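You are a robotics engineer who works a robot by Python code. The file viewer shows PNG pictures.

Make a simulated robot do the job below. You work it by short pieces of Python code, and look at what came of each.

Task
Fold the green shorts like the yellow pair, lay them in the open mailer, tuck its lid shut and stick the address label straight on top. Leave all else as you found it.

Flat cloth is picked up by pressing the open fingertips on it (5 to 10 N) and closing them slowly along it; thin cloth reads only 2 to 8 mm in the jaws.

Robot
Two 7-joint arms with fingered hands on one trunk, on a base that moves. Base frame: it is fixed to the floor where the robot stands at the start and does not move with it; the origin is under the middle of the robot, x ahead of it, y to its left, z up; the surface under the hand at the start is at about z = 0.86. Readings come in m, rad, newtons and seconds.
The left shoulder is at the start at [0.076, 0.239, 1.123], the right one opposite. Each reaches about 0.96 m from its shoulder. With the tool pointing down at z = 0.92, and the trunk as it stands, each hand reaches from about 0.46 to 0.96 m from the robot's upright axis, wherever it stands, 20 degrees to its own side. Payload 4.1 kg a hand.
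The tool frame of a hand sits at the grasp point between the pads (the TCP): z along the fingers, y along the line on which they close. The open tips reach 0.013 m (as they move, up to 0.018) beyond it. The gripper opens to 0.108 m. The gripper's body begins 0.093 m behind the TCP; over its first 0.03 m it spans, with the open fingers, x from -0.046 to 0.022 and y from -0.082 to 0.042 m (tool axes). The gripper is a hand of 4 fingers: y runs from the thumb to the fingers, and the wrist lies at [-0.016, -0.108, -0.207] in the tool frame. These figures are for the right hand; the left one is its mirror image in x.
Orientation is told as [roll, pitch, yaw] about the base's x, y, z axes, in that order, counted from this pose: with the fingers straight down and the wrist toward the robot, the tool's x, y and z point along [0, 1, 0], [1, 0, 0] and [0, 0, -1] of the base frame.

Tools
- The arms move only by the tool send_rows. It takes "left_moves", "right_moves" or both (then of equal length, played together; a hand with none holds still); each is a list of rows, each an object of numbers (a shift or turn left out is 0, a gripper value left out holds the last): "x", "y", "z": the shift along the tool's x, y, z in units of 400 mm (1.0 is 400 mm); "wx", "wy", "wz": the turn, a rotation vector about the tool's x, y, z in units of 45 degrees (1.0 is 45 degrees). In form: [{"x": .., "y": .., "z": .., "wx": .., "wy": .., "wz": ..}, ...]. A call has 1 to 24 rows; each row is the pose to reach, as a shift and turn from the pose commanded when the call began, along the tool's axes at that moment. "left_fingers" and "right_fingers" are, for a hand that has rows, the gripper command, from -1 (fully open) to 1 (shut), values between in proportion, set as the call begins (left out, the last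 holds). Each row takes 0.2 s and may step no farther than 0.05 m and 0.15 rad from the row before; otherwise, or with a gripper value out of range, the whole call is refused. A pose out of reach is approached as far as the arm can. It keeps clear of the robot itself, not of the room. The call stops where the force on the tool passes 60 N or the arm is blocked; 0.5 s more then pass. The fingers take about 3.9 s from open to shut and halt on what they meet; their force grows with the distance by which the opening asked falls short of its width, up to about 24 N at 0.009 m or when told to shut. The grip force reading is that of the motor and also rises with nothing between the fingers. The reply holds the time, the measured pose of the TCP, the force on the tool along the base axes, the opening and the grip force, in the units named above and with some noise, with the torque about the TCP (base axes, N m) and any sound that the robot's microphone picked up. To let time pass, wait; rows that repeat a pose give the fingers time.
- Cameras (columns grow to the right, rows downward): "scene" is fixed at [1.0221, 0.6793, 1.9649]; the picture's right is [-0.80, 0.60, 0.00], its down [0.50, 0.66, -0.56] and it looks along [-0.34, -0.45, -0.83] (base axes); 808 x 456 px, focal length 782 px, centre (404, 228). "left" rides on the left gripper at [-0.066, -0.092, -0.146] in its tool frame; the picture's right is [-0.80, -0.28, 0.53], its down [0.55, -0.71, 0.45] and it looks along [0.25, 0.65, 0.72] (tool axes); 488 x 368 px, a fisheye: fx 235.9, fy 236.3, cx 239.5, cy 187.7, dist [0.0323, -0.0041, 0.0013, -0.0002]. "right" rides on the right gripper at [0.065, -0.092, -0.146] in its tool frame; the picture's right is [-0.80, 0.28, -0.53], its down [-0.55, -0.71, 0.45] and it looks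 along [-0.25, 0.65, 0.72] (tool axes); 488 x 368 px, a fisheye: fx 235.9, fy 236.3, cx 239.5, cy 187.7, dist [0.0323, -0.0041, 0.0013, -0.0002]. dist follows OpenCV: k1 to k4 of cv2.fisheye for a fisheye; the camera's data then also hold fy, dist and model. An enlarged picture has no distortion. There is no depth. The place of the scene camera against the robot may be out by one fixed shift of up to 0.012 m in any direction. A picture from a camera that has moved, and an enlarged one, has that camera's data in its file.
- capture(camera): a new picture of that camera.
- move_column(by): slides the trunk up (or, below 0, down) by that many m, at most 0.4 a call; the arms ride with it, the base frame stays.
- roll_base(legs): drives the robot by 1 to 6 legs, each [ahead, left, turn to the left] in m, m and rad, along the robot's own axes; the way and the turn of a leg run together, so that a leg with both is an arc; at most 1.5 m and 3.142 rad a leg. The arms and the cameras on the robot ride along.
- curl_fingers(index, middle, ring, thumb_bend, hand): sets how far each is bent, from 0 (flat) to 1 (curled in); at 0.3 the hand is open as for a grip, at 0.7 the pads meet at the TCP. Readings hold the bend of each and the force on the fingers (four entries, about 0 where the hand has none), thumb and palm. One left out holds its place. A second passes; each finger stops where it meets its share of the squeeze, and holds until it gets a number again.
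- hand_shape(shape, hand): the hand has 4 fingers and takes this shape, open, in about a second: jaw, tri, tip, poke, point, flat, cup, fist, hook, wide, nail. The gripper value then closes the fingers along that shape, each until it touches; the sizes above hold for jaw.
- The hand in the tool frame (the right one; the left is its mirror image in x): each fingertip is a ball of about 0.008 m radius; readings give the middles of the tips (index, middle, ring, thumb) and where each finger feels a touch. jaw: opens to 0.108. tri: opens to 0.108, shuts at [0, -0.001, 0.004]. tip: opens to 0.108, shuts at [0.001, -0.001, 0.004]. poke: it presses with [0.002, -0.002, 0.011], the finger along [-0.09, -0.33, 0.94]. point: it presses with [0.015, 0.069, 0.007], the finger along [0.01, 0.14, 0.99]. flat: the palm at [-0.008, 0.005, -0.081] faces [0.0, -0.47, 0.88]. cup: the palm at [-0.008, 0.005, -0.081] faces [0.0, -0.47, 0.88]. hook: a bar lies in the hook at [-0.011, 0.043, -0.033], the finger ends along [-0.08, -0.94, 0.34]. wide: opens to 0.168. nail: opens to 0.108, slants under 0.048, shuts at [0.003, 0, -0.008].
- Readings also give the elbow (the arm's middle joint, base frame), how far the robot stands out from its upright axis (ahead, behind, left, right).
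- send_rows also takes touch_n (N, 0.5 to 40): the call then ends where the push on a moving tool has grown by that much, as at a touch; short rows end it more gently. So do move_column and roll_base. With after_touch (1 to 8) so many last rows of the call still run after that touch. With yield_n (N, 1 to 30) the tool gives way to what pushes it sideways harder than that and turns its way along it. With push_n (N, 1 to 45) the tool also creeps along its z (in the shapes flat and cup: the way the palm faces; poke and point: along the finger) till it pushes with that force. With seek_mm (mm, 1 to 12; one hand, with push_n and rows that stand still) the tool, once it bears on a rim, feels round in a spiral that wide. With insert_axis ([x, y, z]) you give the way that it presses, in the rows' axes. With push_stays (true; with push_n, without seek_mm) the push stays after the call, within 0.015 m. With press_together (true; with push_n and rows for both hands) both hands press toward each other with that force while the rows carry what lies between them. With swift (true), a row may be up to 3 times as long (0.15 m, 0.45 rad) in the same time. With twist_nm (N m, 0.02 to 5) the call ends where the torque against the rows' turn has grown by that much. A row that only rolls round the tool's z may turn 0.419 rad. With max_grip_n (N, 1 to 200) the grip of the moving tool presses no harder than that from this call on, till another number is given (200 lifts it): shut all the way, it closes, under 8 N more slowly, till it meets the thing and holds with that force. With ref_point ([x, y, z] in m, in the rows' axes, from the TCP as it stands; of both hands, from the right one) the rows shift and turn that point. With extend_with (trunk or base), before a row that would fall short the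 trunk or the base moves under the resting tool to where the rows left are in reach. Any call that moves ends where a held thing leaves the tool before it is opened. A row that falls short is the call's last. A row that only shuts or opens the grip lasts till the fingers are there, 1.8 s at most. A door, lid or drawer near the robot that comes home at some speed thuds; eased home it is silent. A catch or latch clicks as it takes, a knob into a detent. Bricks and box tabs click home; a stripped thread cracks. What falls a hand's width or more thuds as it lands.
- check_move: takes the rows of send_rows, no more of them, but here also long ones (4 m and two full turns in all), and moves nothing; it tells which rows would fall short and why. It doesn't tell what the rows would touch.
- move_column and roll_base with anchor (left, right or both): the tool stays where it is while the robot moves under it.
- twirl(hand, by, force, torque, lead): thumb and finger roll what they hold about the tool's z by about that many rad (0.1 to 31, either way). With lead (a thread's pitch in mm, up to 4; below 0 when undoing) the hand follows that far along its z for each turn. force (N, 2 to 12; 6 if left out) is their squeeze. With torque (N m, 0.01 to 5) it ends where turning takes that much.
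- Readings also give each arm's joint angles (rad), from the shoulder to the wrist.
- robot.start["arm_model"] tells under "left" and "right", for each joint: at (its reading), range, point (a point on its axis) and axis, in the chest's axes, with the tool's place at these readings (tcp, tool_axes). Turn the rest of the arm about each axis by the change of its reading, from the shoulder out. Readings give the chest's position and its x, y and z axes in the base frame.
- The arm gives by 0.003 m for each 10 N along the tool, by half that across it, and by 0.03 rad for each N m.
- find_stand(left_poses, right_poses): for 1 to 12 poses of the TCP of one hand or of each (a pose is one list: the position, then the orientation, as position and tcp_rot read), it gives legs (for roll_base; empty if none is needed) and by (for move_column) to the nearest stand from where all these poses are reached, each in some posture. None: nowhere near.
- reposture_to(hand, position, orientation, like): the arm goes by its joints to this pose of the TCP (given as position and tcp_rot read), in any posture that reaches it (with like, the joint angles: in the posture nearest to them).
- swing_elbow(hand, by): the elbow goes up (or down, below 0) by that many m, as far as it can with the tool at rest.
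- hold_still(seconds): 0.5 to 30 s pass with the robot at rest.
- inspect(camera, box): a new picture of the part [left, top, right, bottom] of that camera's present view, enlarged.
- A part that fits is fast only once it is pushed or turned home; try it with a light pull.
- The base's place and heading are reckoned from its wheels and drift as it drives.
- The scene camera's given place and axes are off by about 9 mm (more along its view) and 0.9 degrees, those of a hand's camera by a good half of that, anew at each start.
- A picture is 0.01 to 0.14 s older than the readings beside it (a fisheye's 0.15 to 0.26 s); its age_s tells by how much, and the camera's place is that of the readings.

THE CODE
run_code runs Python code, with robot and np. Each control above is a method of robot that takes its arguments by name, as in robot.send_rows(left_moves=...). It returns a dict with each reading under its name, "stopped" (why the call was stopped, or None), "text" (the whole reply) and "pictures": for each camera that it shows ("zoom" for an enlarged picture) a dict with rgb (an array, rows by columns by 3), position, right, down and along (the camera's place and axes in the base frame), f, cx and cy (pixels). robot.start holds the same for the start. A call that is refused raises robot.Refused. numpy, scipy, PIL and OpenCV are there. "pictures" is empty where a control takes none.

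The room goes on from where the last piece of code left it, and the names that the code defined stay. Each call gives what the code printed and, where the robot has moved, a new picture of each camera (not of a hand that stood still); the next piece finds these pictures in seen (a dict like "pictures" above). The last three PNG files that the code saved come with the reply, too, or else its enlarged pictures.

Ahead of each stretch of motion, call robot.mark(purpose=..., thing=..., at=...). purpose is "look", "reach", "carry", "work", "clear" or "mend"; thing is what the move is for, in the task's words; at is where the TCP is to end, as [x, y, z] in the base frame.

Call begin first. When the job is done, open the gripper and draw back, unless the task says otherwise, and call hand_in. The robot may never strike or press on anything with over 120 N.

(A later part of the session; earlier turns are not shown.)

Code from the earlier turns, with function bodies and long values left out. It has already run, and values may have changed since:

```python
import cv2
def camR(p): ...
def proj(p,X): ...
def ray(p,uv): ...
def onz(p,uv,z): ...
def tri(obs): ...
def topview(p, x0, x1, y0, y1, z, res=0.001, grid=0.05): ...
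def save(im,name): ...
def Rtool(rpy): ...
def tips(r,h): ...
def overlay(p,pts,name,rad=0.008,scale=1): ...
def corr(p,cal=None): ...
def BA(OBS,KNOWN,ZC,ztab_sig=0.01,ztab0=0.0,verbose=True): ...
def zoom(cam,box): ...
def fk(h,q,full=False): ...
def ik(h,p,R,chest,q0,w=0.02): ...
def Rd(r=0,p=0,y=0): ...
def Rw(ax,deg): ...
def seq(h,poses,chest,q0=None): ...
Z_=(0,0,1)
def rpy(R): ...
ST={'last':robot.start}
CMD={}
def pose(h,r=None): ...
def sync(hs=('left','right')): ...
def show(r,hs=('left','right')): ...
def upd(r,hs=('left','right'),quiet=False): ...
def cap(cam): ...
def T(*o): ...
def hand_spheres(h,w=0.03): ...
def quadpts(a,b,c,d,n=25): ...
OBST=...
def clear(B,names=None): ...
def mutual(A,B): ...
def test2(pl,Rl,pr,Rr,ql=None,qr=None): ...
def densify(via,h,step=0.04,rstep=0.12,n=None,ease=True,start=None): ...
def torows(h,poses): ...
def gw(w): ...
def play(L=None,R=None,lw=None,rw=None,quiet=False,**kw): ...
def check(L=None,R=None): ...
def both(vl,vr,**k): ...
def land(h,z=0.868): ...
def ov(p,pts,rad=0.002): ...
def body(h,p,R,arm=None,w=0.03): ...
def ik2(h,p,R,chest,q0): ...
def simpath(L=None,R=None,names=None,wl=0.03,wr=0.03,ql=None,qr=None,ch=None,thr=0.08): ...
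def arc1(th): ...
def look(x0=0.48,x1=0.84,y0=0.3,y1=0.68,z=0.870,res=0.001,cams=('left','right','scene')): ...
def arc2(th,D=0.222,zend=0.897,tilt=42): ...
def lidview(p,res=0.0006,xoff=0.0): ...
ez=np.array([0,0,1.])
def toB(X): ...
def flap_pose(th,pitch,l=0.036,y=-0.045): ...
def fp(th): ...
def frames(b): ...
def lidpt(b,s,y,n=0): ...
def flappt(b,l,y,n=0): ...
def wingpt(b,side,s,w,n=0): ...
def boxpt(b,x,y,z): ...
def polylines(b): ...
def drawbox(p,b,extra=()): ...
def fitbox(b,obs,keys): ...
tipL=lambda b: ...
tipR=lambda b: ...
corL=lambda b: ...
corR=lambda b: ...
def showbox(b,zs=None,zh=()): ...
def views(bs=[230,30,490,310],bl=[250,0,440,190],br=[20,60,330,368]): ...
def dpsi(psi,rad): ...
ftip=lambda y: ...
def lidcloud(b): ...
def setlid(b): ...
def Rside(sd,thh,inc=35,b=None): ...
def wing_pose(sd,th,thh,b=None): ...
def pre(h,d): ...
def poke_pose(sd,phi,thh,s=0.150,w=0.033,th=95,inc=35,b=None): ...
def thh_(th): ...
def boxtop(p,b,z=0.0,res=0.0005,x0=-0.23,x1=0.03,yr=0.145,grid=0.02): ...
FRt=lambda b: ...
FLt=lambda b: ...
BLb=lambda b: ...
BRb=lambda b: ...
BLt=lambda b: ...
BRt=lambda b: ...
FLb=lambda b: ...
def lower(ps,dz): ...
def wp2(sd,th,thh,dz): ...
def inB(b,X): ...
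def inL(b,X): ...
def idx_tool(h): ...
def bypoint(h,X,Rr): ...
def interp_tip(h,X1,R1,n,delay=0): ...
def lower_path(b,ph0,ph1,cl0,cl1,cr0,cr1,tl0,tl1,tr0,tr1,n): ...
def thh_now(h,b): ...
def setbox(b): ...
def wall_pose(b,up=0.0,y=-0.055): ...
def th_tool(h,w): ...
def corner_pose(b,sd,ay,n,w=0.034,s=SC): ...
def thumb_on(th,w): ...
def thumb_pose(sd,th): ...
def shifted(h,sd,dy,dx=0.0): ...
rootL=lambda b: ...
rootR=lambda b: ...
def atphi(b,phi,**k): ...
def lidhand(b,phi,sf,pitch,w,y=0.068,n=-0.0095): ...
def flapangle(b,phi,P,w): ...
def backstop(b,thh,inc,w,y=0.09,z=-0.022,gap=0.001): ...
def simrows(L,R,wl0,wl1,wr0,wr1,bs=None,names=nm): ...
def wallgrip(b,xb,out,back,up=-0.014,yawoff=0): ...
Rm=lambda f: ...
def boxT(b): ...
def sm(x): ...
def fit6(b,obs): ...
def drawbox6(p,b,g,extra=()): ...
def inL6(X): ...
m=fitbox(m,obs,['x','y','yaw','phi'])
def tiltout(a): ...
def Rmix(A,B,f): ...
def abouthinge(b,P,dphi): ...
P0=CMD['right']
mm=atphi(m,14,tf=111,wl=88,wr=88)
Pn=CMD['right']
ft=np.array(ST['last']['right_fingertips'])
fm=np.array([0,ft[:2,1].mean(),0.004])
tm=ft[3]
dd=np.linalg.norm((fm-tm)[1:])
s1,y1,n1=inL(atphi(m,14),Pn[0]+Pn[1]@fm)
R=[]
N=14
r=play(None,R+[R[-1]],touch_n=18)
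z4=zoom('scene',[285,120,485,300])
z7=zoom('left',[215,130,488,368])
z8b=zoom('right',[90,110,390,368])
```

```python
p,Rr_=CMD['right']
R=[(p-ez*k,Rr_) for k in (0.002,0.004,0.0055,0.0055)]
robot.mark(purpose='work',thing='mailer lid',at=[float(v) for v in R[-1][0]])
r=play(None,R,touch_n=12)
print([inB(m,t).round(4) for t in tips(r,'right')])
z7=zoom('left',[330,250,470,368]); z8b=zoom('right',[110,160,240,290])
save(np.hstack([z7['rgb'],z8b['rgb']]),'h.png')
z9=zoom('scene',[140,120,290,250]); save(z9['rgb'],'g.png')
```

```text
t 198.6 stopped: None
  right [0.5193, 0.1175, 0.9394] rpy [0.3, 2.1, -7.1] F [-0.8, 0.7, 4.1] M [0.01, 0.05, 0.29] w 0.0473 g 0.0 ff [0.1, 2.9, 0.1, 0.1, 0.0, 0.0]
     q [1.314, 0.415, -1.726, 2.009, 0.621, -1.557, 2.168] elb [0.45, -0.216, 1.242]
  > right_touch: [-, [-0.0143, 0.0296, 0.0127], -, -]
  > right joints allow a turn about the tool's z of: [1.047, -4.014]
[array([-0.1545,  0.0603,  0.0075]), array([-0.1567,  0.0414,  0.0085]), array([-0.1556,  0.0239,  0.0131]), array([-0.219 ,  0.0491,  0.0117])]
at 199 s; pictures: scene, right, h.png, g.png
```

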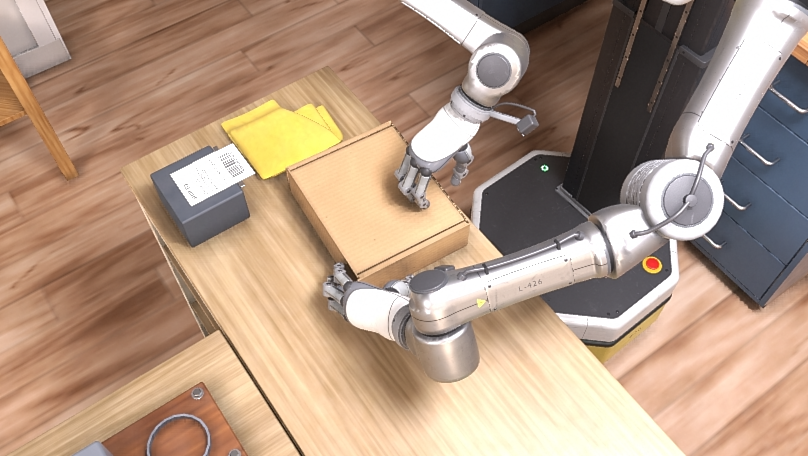

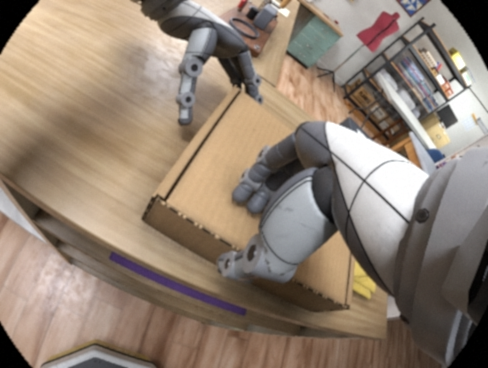

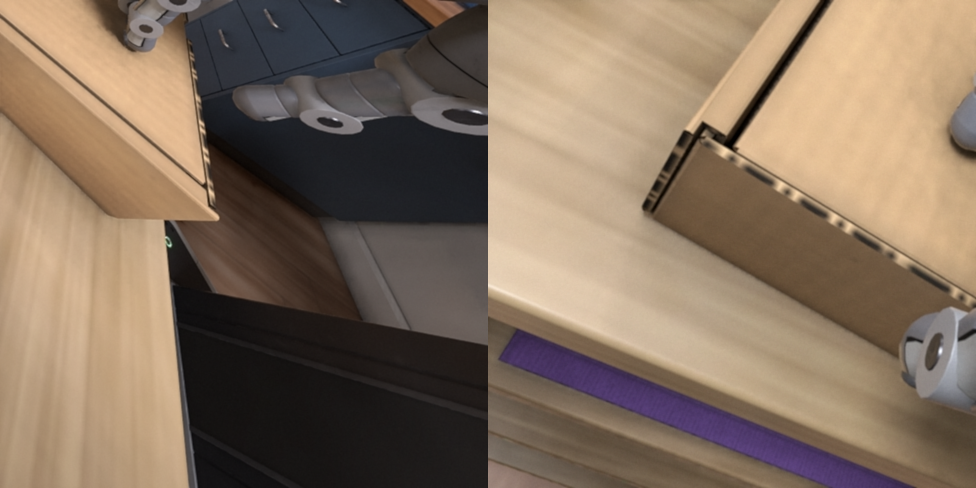

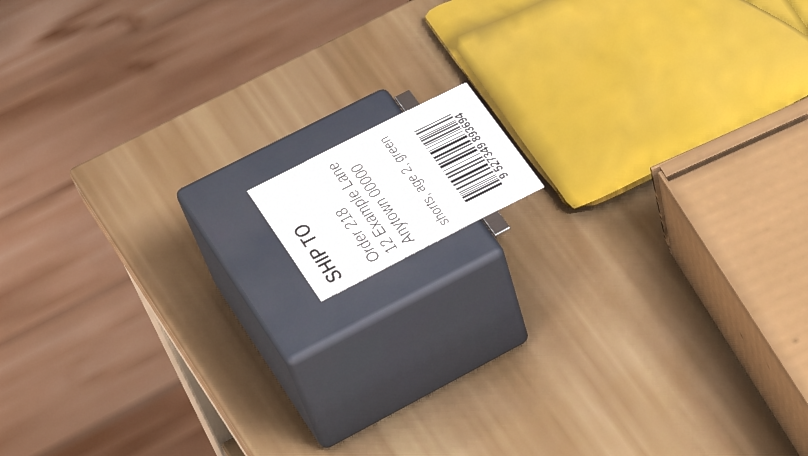

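```python
zA=zoom('left',[210,55,325,150]); zB=zoom('left',[245,65,320,125]); z9=zoom('scene',[160,130,270,215])
save(np.hstack([zA['rgb'],zB['rgb']]),'h.png'); save(z9['rgb'],'g.png')
```

```text
at 199 s; pictures: h.png, g.png
```

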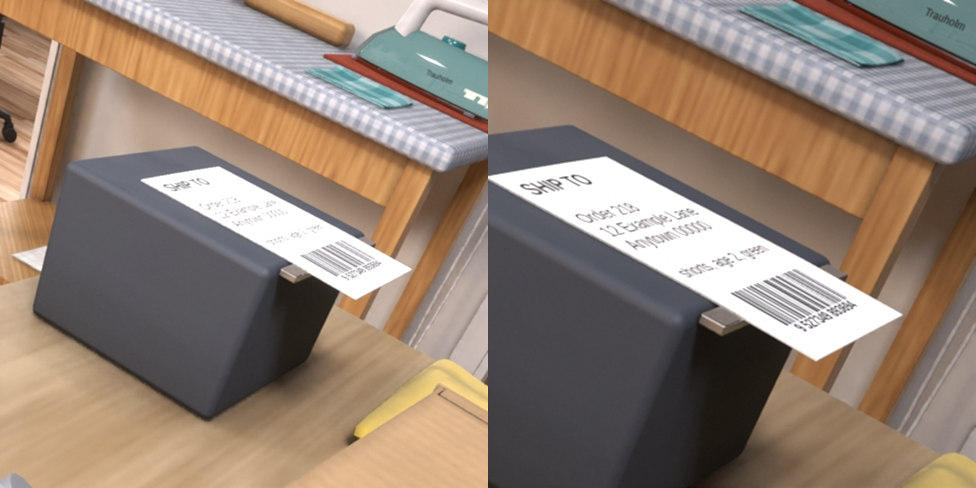

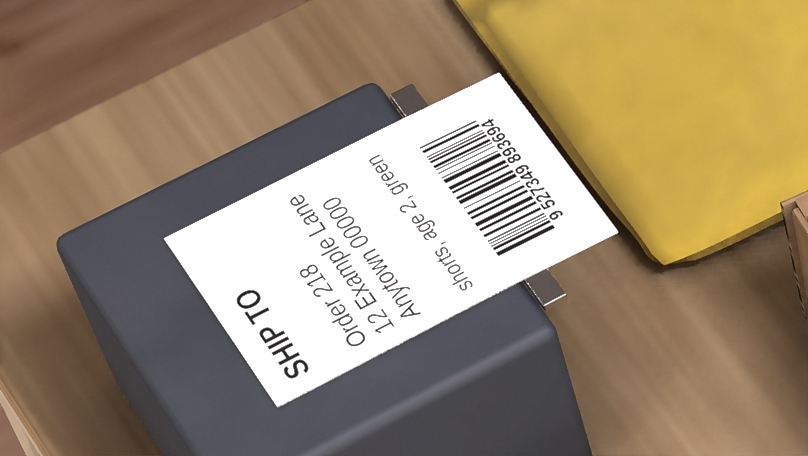

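```python
LC={}
for k,a,b_ in (('NL',(618,232),(zB,(329,361))),('NR',(499,72),(zB,(414,315))),('FR',(164,238),(zB,(118,157))),('FL',(278,407),(zA,(141,179)))):
    LC[k]=T((z9,a),b_)
print('bar'); T((z9,(567,295)),(zB,(235,326))); T((z9,(545,306)),(zB,(212,316)))
print('printer near-left top'); T((z9,(548,325)),(zB,(193,318)))
print('yellow corner'); T((z9,(665,264)),(zA,(352,441)))
u=LC['FL']+LC['FR']-LC['NL']-LC['NR']; v=LC['NL']+LC['FL']-LC['NR']-LC['FR']
print(np.linalg.norm(u)/2,np.linalg.norm(v)/2,np.degrees(np.arctan2(u[1],u[0])),np.degrees(np.arctan2(-v[0],v[1])),sum(LC.values())/4)
s=cap('scene'); im=topview(corr(s),0.44,0.92,-0.33,0.22,0.885,0.0007,True); save(im,'f.png')
```

```text
[ 0.7332 -0.0988  0.9324] [0.0006 0.0006]
[ 0.7293 -0.1751  0.9327] [0.0005 0.0005]
[ 0.8437 -0.1808  0.9339] [0.0006 0.0006]
[ 0.8475 -0.1041  0.9342] [0.0006 0.0006]
bar
[ 0.7584 -0.0873  0.933 ] [0.0003 0.0003]
[ 0.7657 -0.0884  0.9322] [0.0002 0.0002]
printer near-left top
[ 0.7686 -0.0822  0.9315] [0.0001 0.0001]
yellow corner
[ 0.7089 -0.1315  0.8613] [0. 0.]
0.1144716973416241 0.0766131359509493 -2.7684400789121475 -2.8887135309057803 [ 0.78845069 -0.13968503  0.93331733]
at 199 s; pictures: f.png
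```

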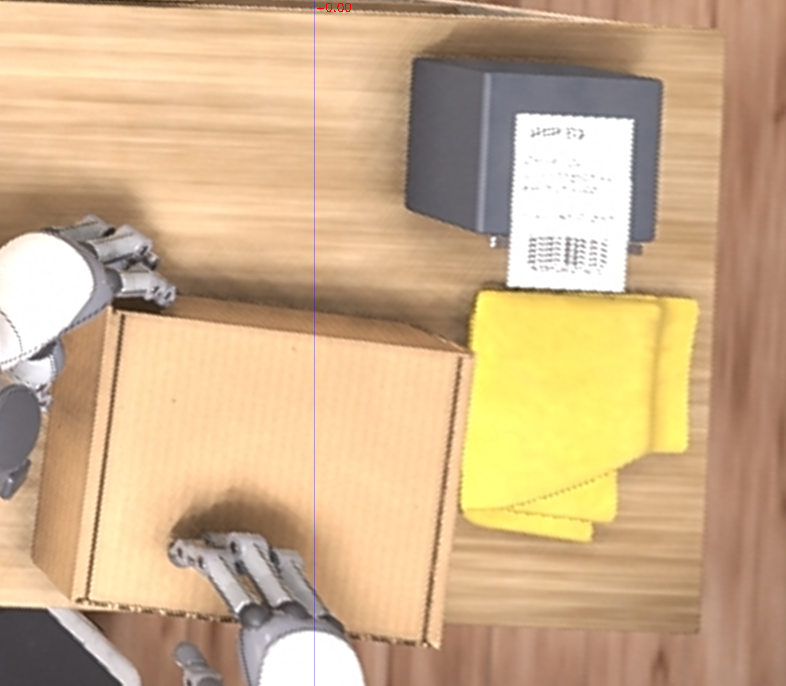

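```python
m.update(phi=0,tf=90,wl=88,wr=88); setlid(m); setbox(m)
gx,gy=np.meshgrid(np.linspace(0.53,0.712,14),np.linspace(-0.28,-0.115,13)); OBST['yellow']=np.column_stack([gx.ravel(),gy.ravel(),np.full(gx.size,0.885)])
print(OBST['printer'].min(0),OBST['printer'].max(0))
ch=np.array(ST['last']['chest position']); qr0=ST['last']['right_joint angles']
def tryseq(Ps,dz=0,q=None,w=0.02):
    q=np.array(qr0 if q is None else q); out=[]; st=CMD['right']
    for P in Ps:
        for Q in densify([P],'right',start=st,ease=False):
            b_=ik2('right',Q[0],Q[1],ch+np.array([0,0,dz]),q); q=b_[0]
        st=P; B=body('right',P[0],P[1],b_[2],w); cl=clear(B,['lid','box','yellow'])
        zz=B[0][:,2]-B[1]-0.8635; zz[B[0][:,0]<0.43]=9
        out.append((np.round(q,2),round(b_[1],3),round(b_[3].min(),2),int(b_[3].argmin()),cl,round(zz.min(),3)))
    return out
for dz in (0,-0.12):
  for pt,yo in ((-45,0),(-45,12),(-50,12),(-50,25)):
    Pp=(np.array([0.745,-0.137,0.936]),Rw(Z_,-2.8+yo)@Rd(0,pt,0)); Pq=(boxpt(m,-0.135,0,0.03),Rw(Z_,-6.4+yo)@Rd(0,pt,0))
    print(dz,pt,yo)
    for o in tryseq([Pp,Pq],dz): print('    ',*o)
```

```text
[ 0.735 -0.195  0.935] [ 0.872 -0.08   0.935]
0 -45 0
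     [ 1.16  0.77 -2.02  1.49 -0.46 -1.22  2.48] 0.0 0.52 6 {'lid': (0.021, 'cam'), 'box': (0.02, 'cam'), 'yellow': (0.028, 'fore')} 0.047
     [ 1.06  0.39 -1.92  1.83 -0.34 -1.92  2.16] 0.0 0.09 5 {'lid': (0.009, 'ttip'), 'box': (0.023, 'thb'), 'yellow': (0.159, 'ftip')} 0.069
0 -45 12
     [ 1.11  0.85 -1.94  1.42 -0.75 -0.97  2.58] 0.0 0.42 6 {'lid': (0.04, 'cam'), 'box': (0.034, 'cam'), 'yellow': (0.032, 'fore')} 0.049
     [ 1.01  0.51 -1.9   1.87 -0.53 -1.67  2.09] 0.0 0.34 5 {'lid': (0.008, 'ttip'), 'box': (0.024, 'thb'), 'yellow': (0.156, 'fore')} 0.069
0 -50 12
     [ 1.11  0.82 -1.99  1.38 -0.81 -1.07  2.66] 0.0 0.35 6 {'lid': (0.031, 'cam'), 'box': (0.024, 'cam'), 'yellow': (0.017, 'fore')} 0.039
     [ 1.    0.49 -1.93  1.82 -0.62 -1.7   2.12] 0.0 0.3 5 {'lid': (0.008, 'ttip'), 'box': (0.019, 'thb'), 'yellow': (0.146, 'fore')} 0.068
0 -50 25
     [ 1.04  0.88 -1.83  1.26 -1.24 -0.81  2.91] 0.0 0.09 6 {'lid': (0.068, 'cam'), 'box': (0.06, 'cam'), 'yellow': (0.032, 'thb')} 0.048
     [ 0.94  0.62 -1.85  1.83 -0.82 -1.38  2.12] 0.0 0.63 5 {'lid': (0.008, 'ttip'), 'box': (0.018, 'thb'), 'yellow': (0.13, 'fore')} 0.068
-0.12 -45 0
     [ 1.26  0.94 -1.87  1.77 -0.35 -1.22  2.26] 0.0 0.69 2 {'lid': (0.021, 'cam'), 'box': (0.02, 'cam'), 'yellow': (0.016, 'fore')} 0.034
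     [ 1.13  0.46 -1.72  2.08 -0.31 -2.01  1.92] 0.0 0.0 5 {'lid': (0.009, 'ttip'), 'box': (0.023, 'thb'), 'yellow': (0.117, 'fore')} 0.069
-0.12 -45 12
     [ 1.16  1.03 -1.75  1.7  -0.58 -0.91  2.29] 0.0 0.71 6 {'lid': (0.04, 'cam'), 'box': (0.034, 'cam'), 'yellow': (0.014, 'fore')} 0.035
     [ 1.15  0.59 -1.77  2.15 -0.39 -1.77  1.92] 0.0 0.24 5 {'lid': (0.008, 'ttip'), 'box': (0.024, 'thb'), 'yellow': (0.125, 'fore')} 0.069
-0.12 -50 12
     [ 1.17  1.01 -1.8   1.67 -0.69 -0.98  2.39] 0.0 0.61 6 {'lid': (0.031, 'cam'), 'box': (0.024, 'cam'), 'yellow': (-0.0, 'fore')} 0.021
     [ 1.12  0.58 -1.79  2.1  -0.51 -1.78  1.93] 0.0 0.23 5 {'lid': (0.008, 'ttip'), 'box': (0.019, 'thb'), 'yellow': (0.115, 'fore')} 0.068
-0.12 -50 25
     [ 1.01  1.06 -1.52  1.54 -1.1  -0.6   2.6 ] 0.0 0.4 6 {'lid': (0.068, 'cam'), 'box': (0.06, 'cam'), 'yellow': (0.018, 'fore')} 0.035
     [ 0.99  0.72 -1.65  2.12 -0.66 -1.39  1.85] 0.0 0.39 3 {'lid': (0.008, 'ttip'), 'box': (0.018, 'thb'), 'yellow': (0.121, 'fore')} 0.068
at 199 s; pictures: none, as the robot has not moved
```

```python
LY=-2.8; RP=Rw(Z_,LY+4)@Rd(0,-46,0); lx=Rw(Z_,LY)[:,0]; ly=Rw(Z_,LY)[:,1]
NE=(LC['NL']+LC['NR'])/2
Ppre=(NE-0.035*lx+np.array([0,0,0.006]),RP)
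p,Rr_=CMD['right']
via=[(p+np.array([0.003,-0.003,0.03]),Rr_),((0.575,0.02,1.005),Rw(Z_,-3)@Rd(0,-16,0)),((0.65,-0.105,0.985),Rw(Z_,0)@Rd(0,-38,0)),Ppre]
R=densify(via,'right',step=0.035,rstep=0.11); print(len(R))
simpath(None,R,['lid','box','printer','yellow'],0.095,0.035,thr=0.04)
robot.mark(purpose='reach',thing='address label',at=[float(v) for v in Ppre[0]])
r=play(None,R,rw=0.03)
zr=zoom('right',[130,110,330,310]); zA=zoom('left',[225,50,385,170]); z7=zoom('left',[215,130,488,368]); zs=zoom('scene',[150,70,490,300])
save(np.hstack([zr['rgb'],zA['rgb'],z7['rgb']]),'h.png'); save(zs['rgb'],'g.png')
```

```text
13
{'Lmg': (0.82, 3, 0), 'Rmg': (0.35, 3, 4), 'err': (-0.0, 0), 'Llid': (0.01, 'fin', 0), 'Lbox': (0.021, 'fin', 0), 'Rlid': (0.018, 'ftip', 0), 'Rbox': (0.023, 'cam', 12), 'Rprinter': (0.019, 'ftip', 12), 'Ryellow': (0.025, 'ttip', 12)}
t 202.3 stopped: None
  right [0.6967, -0.1353, 0.9382] rpy [0.1, -46.0, 1.2] F [-0.3, 0.0, 1.2] M [-0.25, 0.24, 0.0] w 0.0306 g 0.0 ff [0.0, 0.0, 0.1, 0.0, 0.1, 0.0]
     q [1.133, 0.845, -2.03, 1.646, -0.583, -1.29, 2.475] elb [0.382, -0.388, 1.232]
  > right joints allow a turn about the tool's z of: [2.793, -2.269]
at 202 s; pictures: scene, right, h.png, g.png
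```

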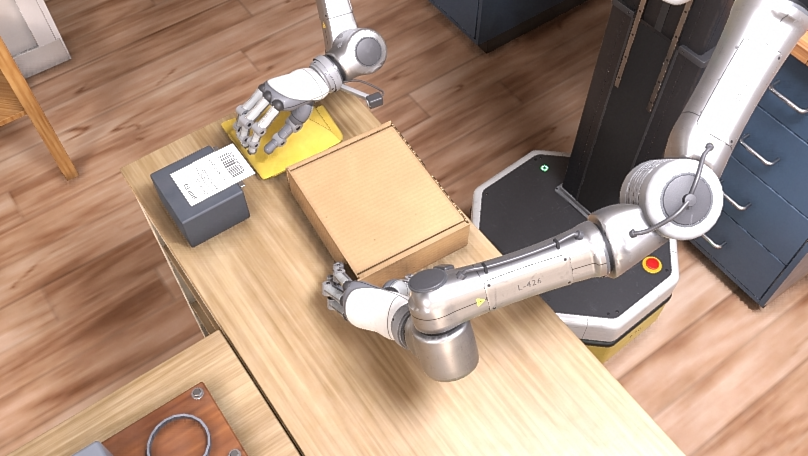

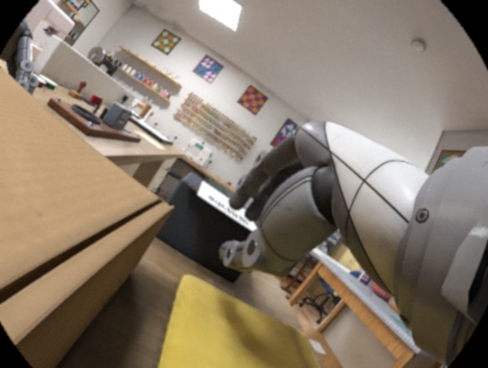

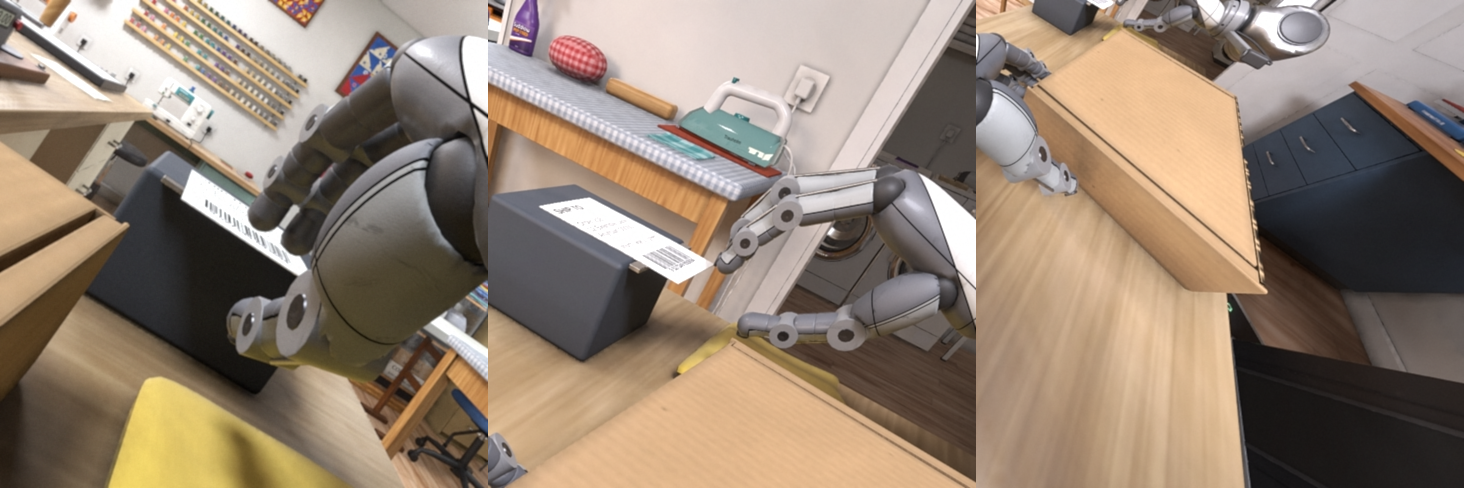

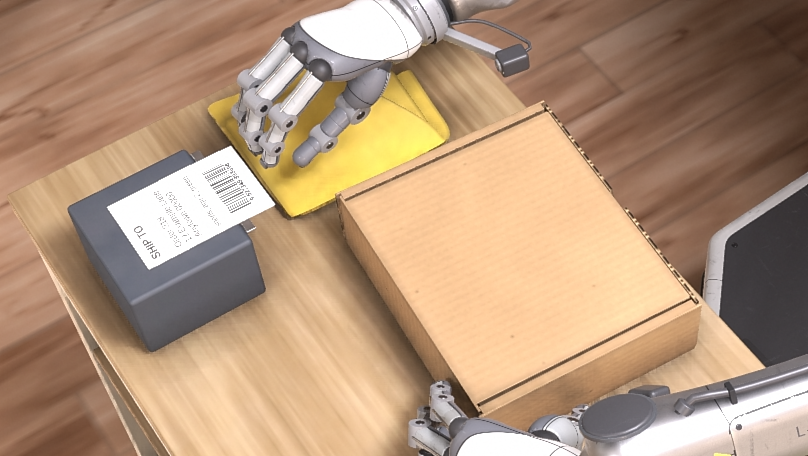

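```python
zr2=zoom('right',[180,165,270,245]); 
tp=tips(ST['last'],'right')
print(proj(corr(zr2),LC['NL']),proj(corr(zr2),LC['NR']),proj(corr(zr2),LC['FL']))
im=np.ascontiguousarray(zr2['rgb']).copy()
for X in list(LC.values())+list(tp): cv2.circle(im,tuple(int(v) for v in proj(corr(zr2),X)),3,(255,0,0),1)
im2=np.ascontiguousarray(zA['rgb']).copy()
for X in list(LC.values())+list(tp): cv2.circle(im2,tuple(int(v) for v in proj(corr(zA),X)),3,(255,0,0),1)
save(np.hstack([im,im2]),'h.png'); print(tp.round(4))
```

```text
[106.83525106 207.85330249] [449.40348322 433.14319463] [132.90357517 126.15054898]
[[ 0.7153 -0.1257  0.9518]
 [ 0.7157 -0.1447  0.9505]
 [ 0.7143 -0.1614  0.9558]
 [ 0.6826 -0.1369  0.919 ]]
at 202 s; pictures: h.png
```

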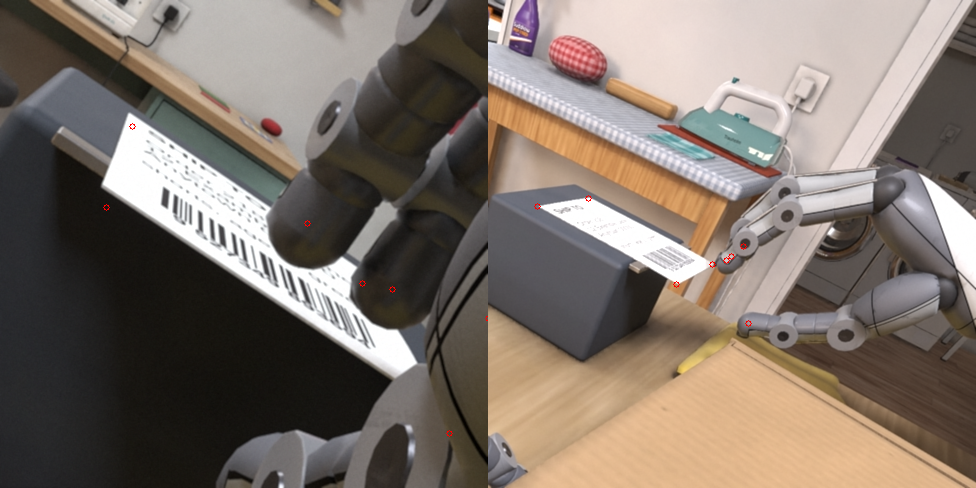

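```python
a=T((z9,(618,232)),(zr2,(102,186))); b_=T((z9,(278,407)),(zr2,(130,113)))
zL=0.9358
for k,uv in (('NL',(618,232)),('NR',(499,72)),('FR',(164,238)),('FL',(278,407))): LC[k]=onz(corr(z9),uv,zL)
NE=(LC['NL']+LC['NR'])/2; print(NE, sum(LC.values())/4)
Pg=(NE+0.0125*lx+np.array([0,0,0.004]),RP)
R=densify([(Pg[0]-ez*0.002,RP)],'right',step=0.012)
robot.mark(purpose='reach',thing='address label',at=[float(v) for v in Pg[0]])
r=play(None,R)
if not r['stopped']:
    r=play(None,[(Pg[0]+ez*k,RP) for k in (-0.002,-0.001,0,0.001,0.002,0.002,0.002)],rw=0.0,max_grip_n=8)
zr=zoom('right',[130,110,330,310]); zA=zoom('left',[225,50,345,150]); zs=zoom('scene',[150,100,310,220])
save(np.hstack([zr['rgb'],zA['rgb']]),'h.png'); save(zs['rgb'],'g.png'); print(r['right_fingertips'])
```

```text
[ 0.7346 -0.0962  0.9351] [0.0002 0.0002]
[ 0.8484 -0.1016  0.9367] [0.0001 0.0001]
[ 0.73272374 -0.13402493  0.9358    ] [ 0.78954482 -0.13730823  0.9358    ]
t 203.7 stopped: None
  right [0.7458, -0.1345, 0.9373] rpy [0.1, -46.0, 1.2] F [-0.4, -0.4, 0.4] M [-0.27, 0.28, 0.24] w 0.0306 g 0.0 ff [0.0, 0.1, 0.0, 0.0, 0.1, 0.1]
     q [1.154, 0.794, -2.007, 1.484, -0.559, -1.169, 2.517] elb [0.394, -0.37, 1.232]
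  > right joints allow a turn about the tool's z of: [2.967, -1.92]
t 206.6 stopped: None
  right [0.7457, -0.1346, 0.9435] rpy [0.0, -46.3, 1.3] F [0.9, -2.1, 3.2] M [-0.18, -0.05, 0.19] w 0.0051 g 8.4 ff [4.5, 2.8, 1.4, 0.1, 4.1, 0.0]
     q [1.157, 0.801, -2.004, 1.496, -0.559, -1.173, 2.508] elb [0.394, -0.371, 1.235]
  > right_touch: [[0.0089, 0.0022, 0.0069], [-0.006, 0.0045, 0.011], [-0.0267, -0.0006, 0.0032], [0.0007, -0.0073, -0.0084]]
  > right joints allow a turn about the tool's z of: [2.967, -1.92]
[[0.009, 0.0068, 0.004], [-0.0086, 0.0082, 0.0037], [-0.0265, 0.0035, -0.0003], [0.0008, -0.0094, 0.0013]]
at 207 s; pictures: scene, right, h.png, g.png
```

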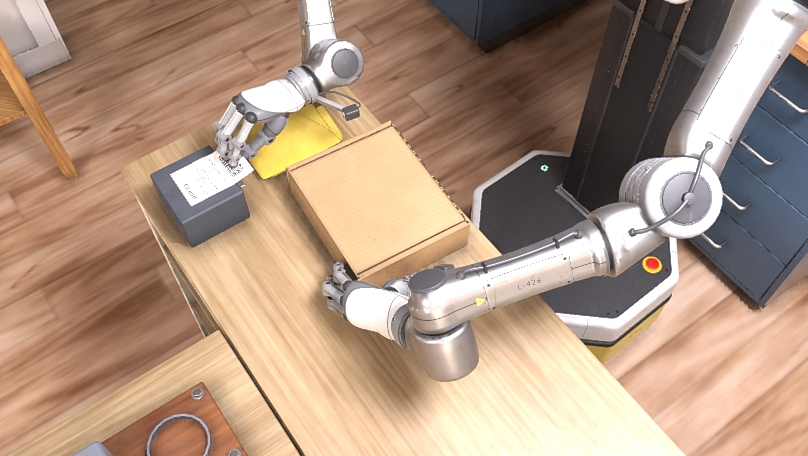

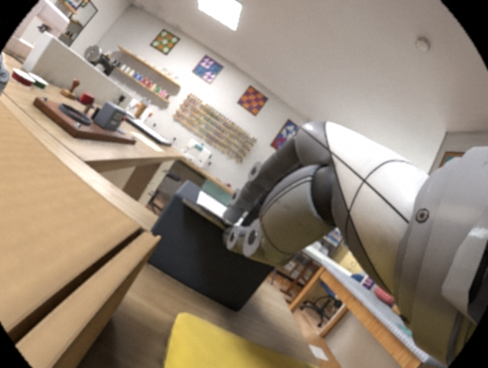

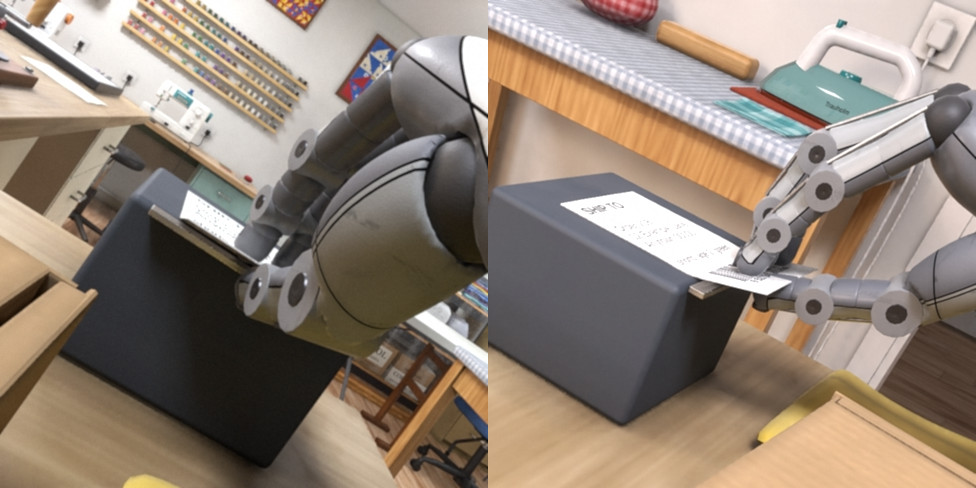

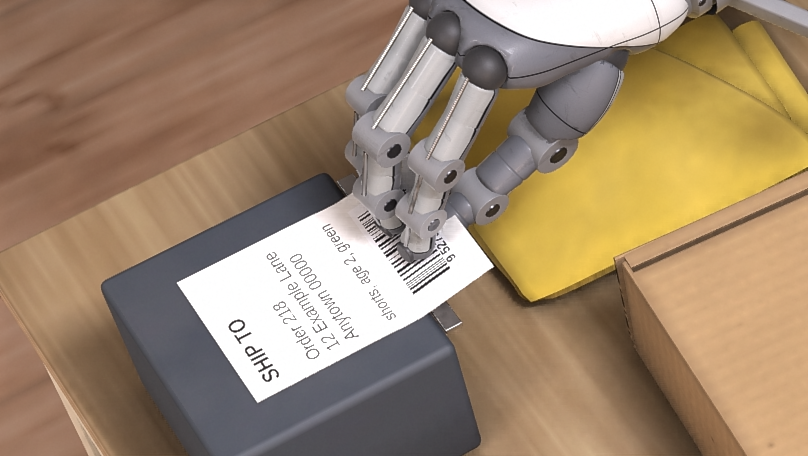

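```python
p,Rr_=CMD['right']
via=[(p+0.003*lx+0.02*ez,Rr_),(p+0.008*lx+0.045*ez,Rr_),(p+0.008*lx+0.075*ez,Rr_)]
R=densify(via,'right',step=0.008,ease=False); print(len(R))
robot.mark(purpose='carry',thing='address label',at=[float(v) for v in R[-1][0]])
r=play(None,R,touch_n=9)
zr=zoom('right',[130,110,330,310]); zA=zoom('left',[225,20,375,150]); zs=zoom('scene',[140,80,320,230])
save(np.hstack([zr['rgb'],zA['rgb']]),'h.png'); save(zs['rgb'],'g.png'); print(r['right_fingertips'])
```

```text
10
t 210.1 stopped: None
  right [0.7537, -0.1348, 1.0166] rpy [0.1, -46.0, 1.2] F [1.7, -0.2, -2.1] M [-0.09, -0.06, 0.09] w 0.0035 g 8.4 ff [2.6, 1.4, 0.0, 0.0, 4.3, 0.0]
     q [1.269, 0.901, -1.976, 1.656, -0.471, -1.154, 2.41] elb [0.393, -0.391, 1.285]
  > right_touch: [[0.0077, -0.0016, 0.0028], [-0.011, -0.0008, 0.0028], -, [0.0009, -0.0025, 0.0014]]
  > right joints allow a turn about the tool's z of: [2.967, -1.571]
[[0.0091, 0.0033, 0.0037], [-0.0099, 0.0053, 0.0039], [-0.027, 0.0014, -0.0016], [0.0016, -0.0088, 0.0014]]
at 210 s; pictures: scene, right, h.png, g.png
```

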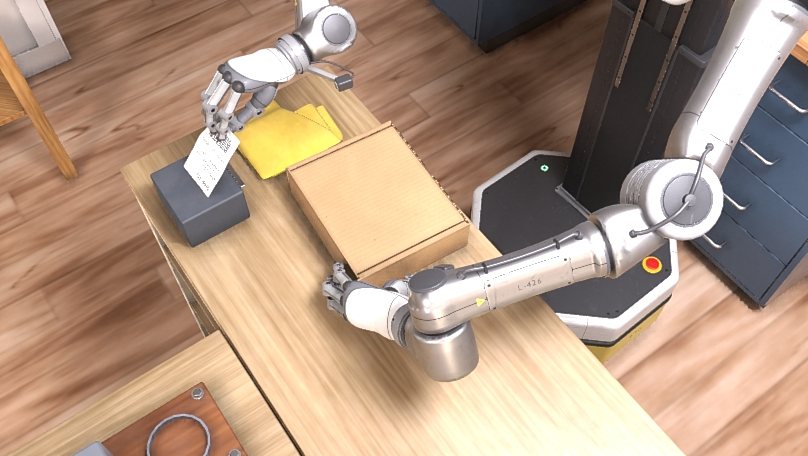

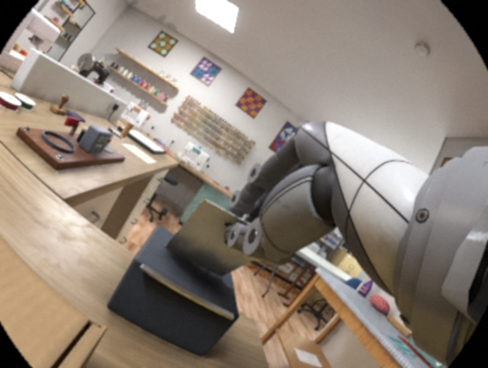

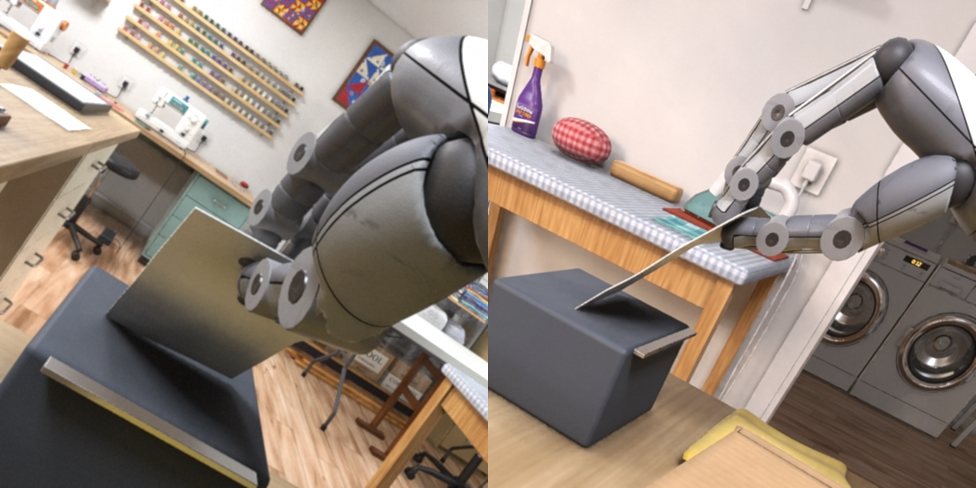

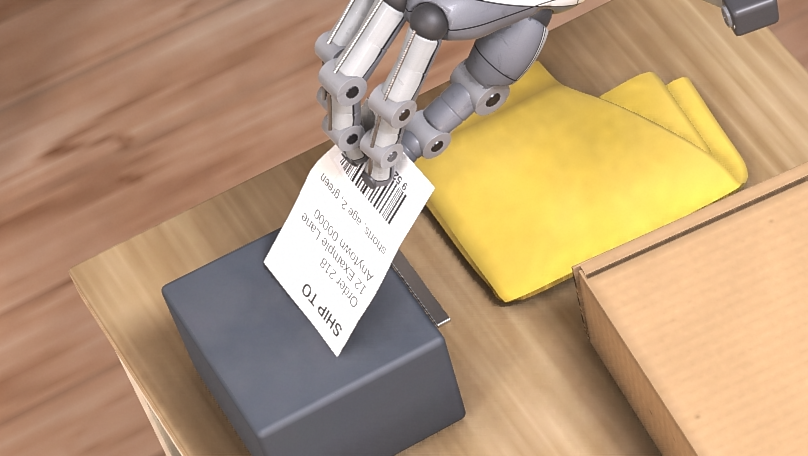

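```python
H={}
H['FL']=T((zs,(337,356)),(zr,(106,315))); H['FR']=T((zs,(263,262)),(zr,(231,378))); H['NL']=T((zs,(435,188)),(zr,(194,208)))
print(proj(corr(zA),H['FL']),proj(corr(zA),H['FR']),proj(corr(zA),H['NL']))
p,Rr_=pose('right')
for k in H: print(k,(Rr_.T@(H[k]-p)).round(4))
e=H['FL']-H['FR']; print('far edge',np.linalg.norm(e),np.degrees(np.arctan2(-e[0],e[1])),np.degrees(np.arcsin(e[2]/np.linalg.norm(e))))
g_=H['FL']-H['NL']; print('left edge',np.linalg.norm(g_),np.degrees(np.arctan2(g_[1],g_[0])),np.degrees(np.arcsin(g_[2]/np.linalg.norm(g_))))
zB=zoom('left',[245,65,345,125]); zr3=zoom('right',[155,185,265,280]); save(np.hstack([zB['rgb'],zr3['rgb']]),'h.png')
```

```text
[ 0.8196 -0.1003  0.9379] [0.0005 0.0005]
[ 0.8203 -0.1754  0.9419] [0.0001 0.0001]
[ 0.7442 -0.0968  1.0213] [0.0002 0.0002]
[ 85.93467365 303.05840127] [130.77472031 285.0027063 ] [249.76760573 209.13978538]
FL [ 0.0329 -0.0104  0.1026]
FR [-0.0422 -0.0081  0.0991]
NL [ 0.0382 -0.0027 -0.0094]
far edge 0.07521525998184564 0.5303923019356432 -3.0232279337715595
left edge 0.11244706583092962 -2.67002691239802 -47.82362607823405
at 210 s; pictures: h.png
```

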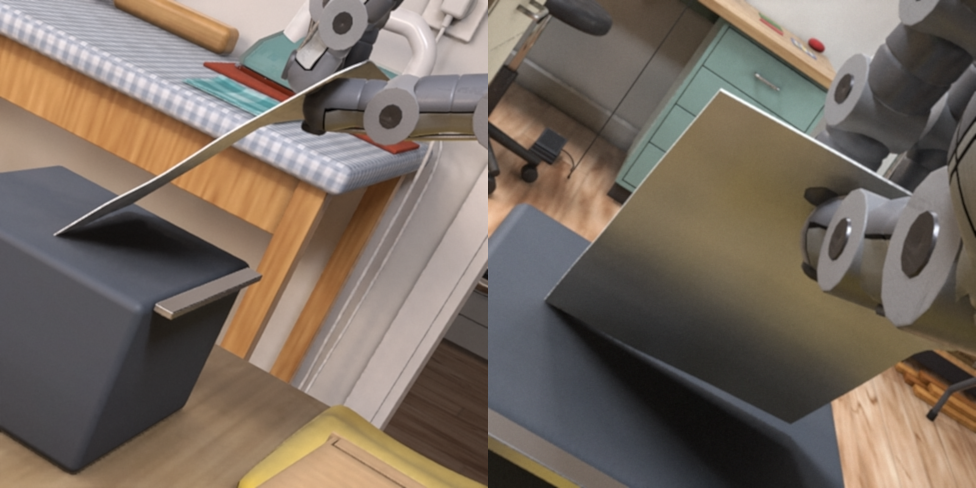

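```python
def unit(v): return v/np.linalg.norm(v)
def labelpose(H,P,b,xfar,zfar,slope,y=0.0):
    v=unit(H['FL']-H['FR']); u=H['FL']-H['NL']; u2=unit(u); 
    v2=unit(v-0.5*(v@u2)*u2); u2=unit(u2-(u2@v2)*v2); A=np.column_stack([u2,v2,np.cross(u2,v2)])
    Rb=Rw(Z_,b['yaw']); s=np.radians(slope); ud=Rb[:,0]*np.cos(s)-ez*np.sin(s); vd=Rb[:,1]; B=np.column_stack([ud,vd,np.cross(ud,vd)])
    Q=B@A.T; F=(H['FL']+H['FR'])/2
    return boxpt(b,xfar,y,zfar)+Q@(P[0]-F),Q@P[1]
Pm=pose('right')
Ph=labelpose(H,Pm,m,-0.040,0.018,47.5); print(Ph[0],np.degrees(rpy(Ph[1])))
p,Rr_=CMD['right']
via=[(p+np.array([-0.006,0.002,0.017]),Rr_),((Ph[0]+p)/2+np.array([0,0,0.022]),Rmix(Rr_,Ph[1],0.5)),(Ph[0]+np.array([0.006,-0.01,0.008]),Ph[1]),Ph]
R=densify(via,'right',step=0.028); print(len(R))
simpath(None,R,['lid','box','printer','yellow'],0.095,0.005,thr=0.04)
robot.mark(purpose='carry',thing='address label',at=[float(v) for v in Ph[0]])
r=play(None,R)
zr=zoom('right',[130,150,330,320]); zA=zoom('left',[240,60,450,250]); zs=zoom('scene',[275,95,485,295])
save(np.hstack([zr['rgb'],zA['rgb']]),'h.png'); save(zs['rgb'],'g.png')
```

```text
[0.59341116 0.05707459 1.02031309] [  4.44010427 -46.36701115  -8.90653546]
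12
{'Lmg': (0.83, 3, 0), 'Rmg': (0.1, 5, 11), 'err': (-0.0, 0), 'Llid': (0.01, 'fin', 0), 'Lbox': (0.021, 'fin', 0)}
t 213.2 stopped: None
  right [0.594, 0.0577, 1.02] rpy [4.3, -46.6, -8.7] F [0.4, -2.1, 1.4] M [-0.02, 0.24, 0.45] w 0.0018 g 8.3 ff [2.9, 1.8, 0.0, 0.0, 4.6, 0.1]
     q [1.199, 0.461, -1.904, 1.944, -0.279, -1.916, 2.194] elb [0.432, -0.249, 1.201]
  > right_touch: [[0.0076, -0.0024, 0.003], [-0.0102, -0.0012, 0.0026], -, [0.0013, -0.0017, 0.0028]]
  > right joints allow a turn about the tool's z of: [1.222, -3.665]
at 213 s; pictures: scene, right, h.png, g.png
```

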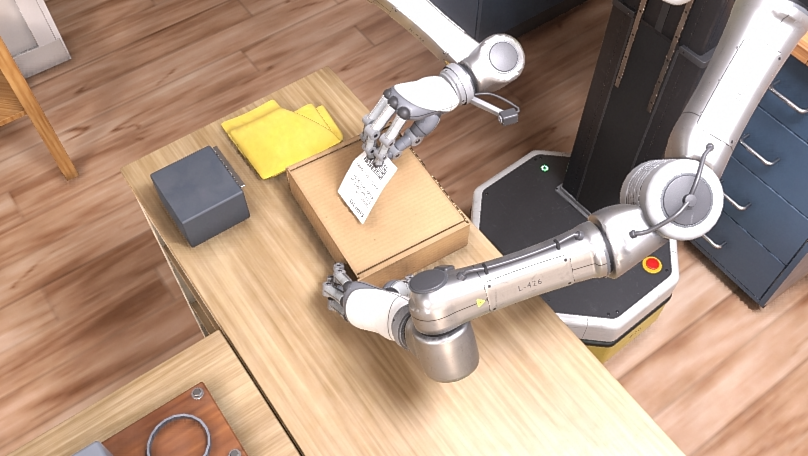

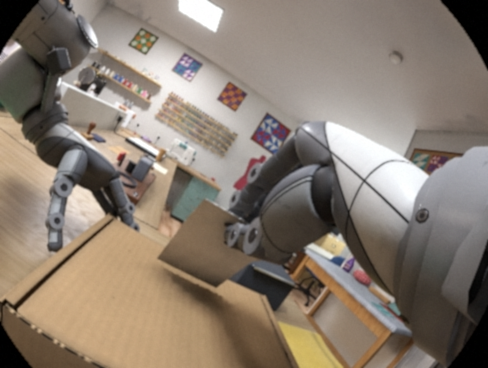

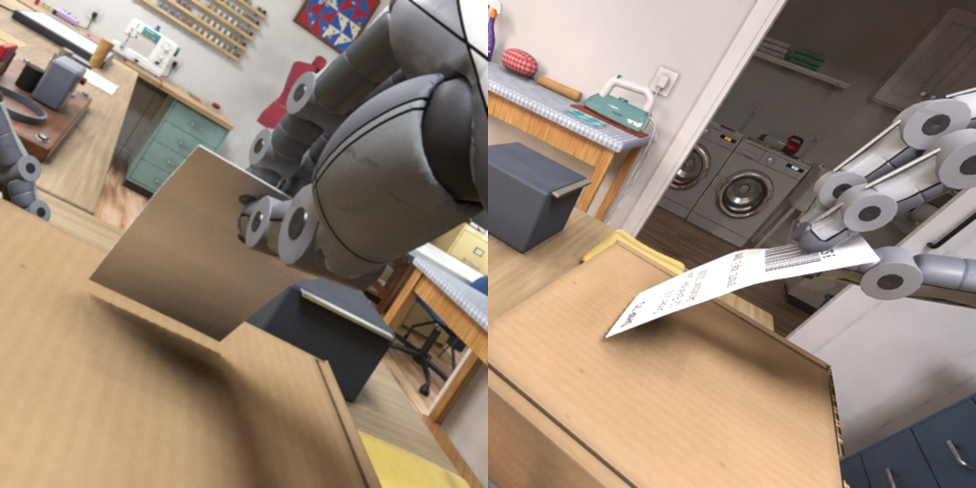

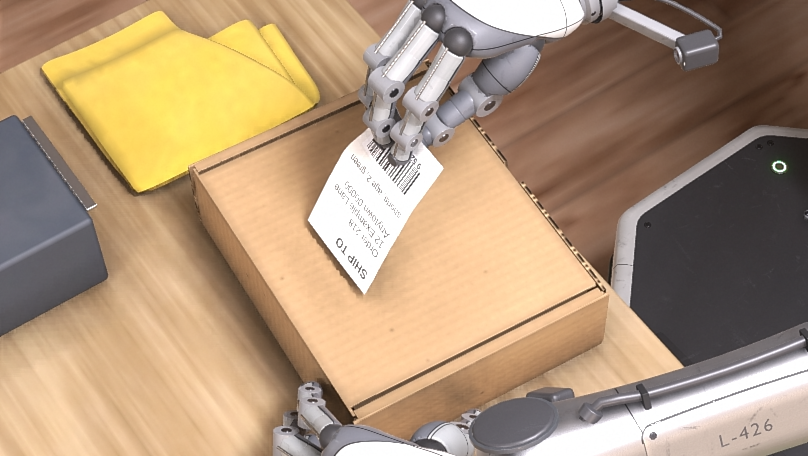

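```python
H={}
H['FL']=T((zs,(364,293)),(zr,(89,278)),(zA,(118,337))); H['FR']=T((zs,(307,220)),(zr,(220,341)),(zA,(150,293))); H['NL']=T((zs,(443,168)),(zr,(200,146)),(zA,(392,260)))
K={k:onz(corr(zs),uv,0.927) for k,uv in (('BL',(352,407)),('FL',(598,285)),('BR',(199,172)))}
for k in K: print('lid',k,inB(m,K[k]).round(4))
for k in H: print('label',k,inB(m,H[k]).round(4))
e=K['BL']-K['BR']; g_=K['BL']-K['FL']; print('lid yaw',np.degrees(np.arctan2(-e[0],e[1])),np.degrees(np.arctan2(g_[1],g_[0])))
e=H['FL']-H['FR']; print('far edge',np.linalg.norm(e),np.degrees(np.arctan2(-e[0],e[1])),np.degrees(np.arcsin(e[2]/np.linalg.norm(e))))
g_=H['FL']-H['NL']; print('left edge',np.linalg.norm(g_),np.degrees(np.arctan2(g_[1],g_[0])),np.degrees(np.arcsin(g_[2]/np.linalg.norm(g_))))
im=topview(corr(zs),0.47,0.74,-0.10,0.20,0.927,0.0004,False); save(im,'f.png')
```

```text
[0.6523 0.0909 0.9328] [0.0019 0.001  0.0022]
[0.6469 0.0148 0.9313] [0.0016 0.0009 0.0021]
[0.5879 0.0956 1.0265] [0.0008 0.001  0.0012]
lid BL [-0.0003  0.1099  0.001 ]
lid FL [-0.1931  0.1143  0.001 ]
lid BR [-0.0027 -0.1181  0.001 ]
label FL [-0.052   0.0399  0.0068]
label FR [-0.0488 -0.0364  0.0053]
label NL [-0.1166  0.0374  0.1005]
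lid yaw -7.0464730205343535 -7.735201501233601
far edge 0.0763458555571909 -4.070099443720789 1.1300214394738926
left edge 0.1138216044607904 -4.2133517472499245 -55.40908083143902
at 213 s; pictures: f.png
```

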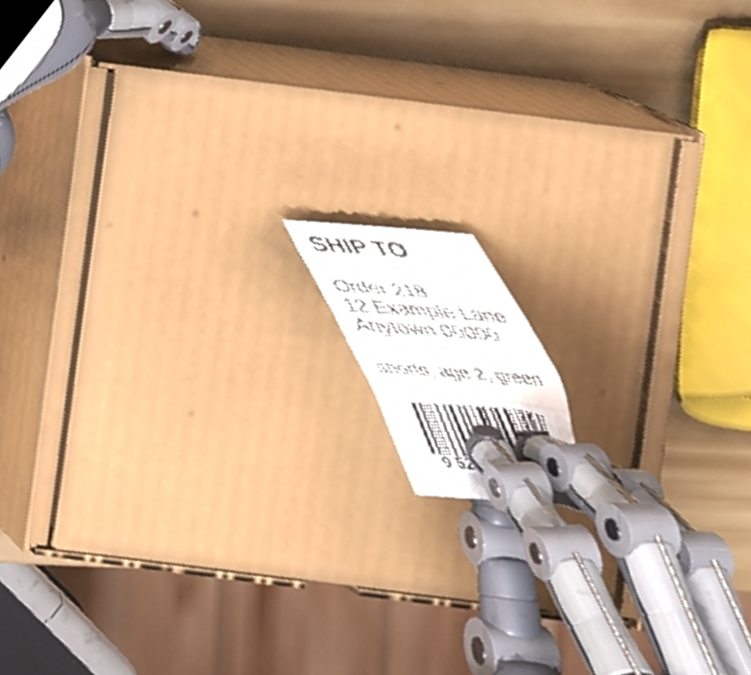

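```python
mb=dict(m); o=(K['BL']+K['BR'])/2; mb.update(x=float(o[0]),y=float(o[1]),yaw=-7.1); mb['y']+=0.001
print(mb)
pin=np.array([0,-0.002,0.003])
Pm=pose('right'); off=CMD['right'][0]-Pm[0]; print(off)
Rb=Rw(Z_,mb['yaw']); Rn=Rw(Rb[:,0],-0.8)@Rw(Z_,-3.0)@CMD['right'][1]
Q=Rw(Rb[:,0],-0.8)@Rw(Z_,-3.0); F=(H['FL']+H['FR'])/2; rel=Rb.T@(Q@(Pm[0]+Pm[1]@pin-F)); print(rel,np.linalg.norm(rel),np.degrees(rpy(Rn)))
XF=-0.0395; a0=np.degrees(np.arctan2(rel[2],-rel[0])); r0=np.hypot(rel[0],rel[2])
def arcpose(a,rad,dz=0.0,dp=0.0):
    X=boxpt(mb,XF-rad*np.cos(np.radians(a)),rel[1],0.0015+dz+rad*np.sin(np.radians(a))); Rr_=Rw(Rb[:,1],dp)@Rn
    return X-Rr_@pin+off,Rr_
R=[(CMD['right'][0]*0.5+arcpose(a0,r0,0.004)[0]*0.5,Rmix(CMD['right'][1],Rn,0.5)),arcpose(a0,r0,0.004),arcpose(a0-1,r0,0.001)]
for a in (a0-4,a0-9,a0-15,a0-21,a0-27,a0-32,a0-36,a0-39.5,a0-42,a0-43.5):
    R.append(arcpose(a,np.interp(a,[12,25,40],[0.0985,0.1008,r0]),0,dp=3*sm((a0-a)/40)))
print(a0,r0,inB(mb,R[-1][0]),np.degrees(rpy(R[-1][1])))
simpath(None,R,['lid','box'],0.095,0.003,thr=0.04); check(None,R)
```

```text
{'x': 0.6975469279884623, 'y': 0.04249526108725327, 'z': np.float64(0.926), 'yaw': -7.1, 'phi': 0, 'tf': 90, 'wl': 88, 'wr': 88}
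[-0.00058884 -0.00062541  0.00031309]
[-0.05498398  0.00221965  0.08446007] 0.10080509541276955 [  3.28348464 -46.42821845 -11.06896363]
56.935647295717764 0.10078065496458913 [-0.13667473  0.00140962  0.02830943] [  2.99765794 -43.43504434 -10.86702585]
{'Lmg': (0.82, 3, 0), 'Rmg': (0.04, 5, 6), 'err': (-0.0, 0), 'Llid': (0.01, 'fin', 0), 'Lbox': (0.021, 'fin', 0), 'Rlid': (0.013, 'ttip', 12), 'Rbox': (0.027, 'thb', 12)}
every row is in reach
right fingertips at the last pose, as now bent (base frame): [[0.569, 0.069, 0.955], [0.566, 0.05, 0.955], [0.559, 0.034, 0.955], [0.557, 0.063, 0.947]]
at 213 s; pictures: scene
```

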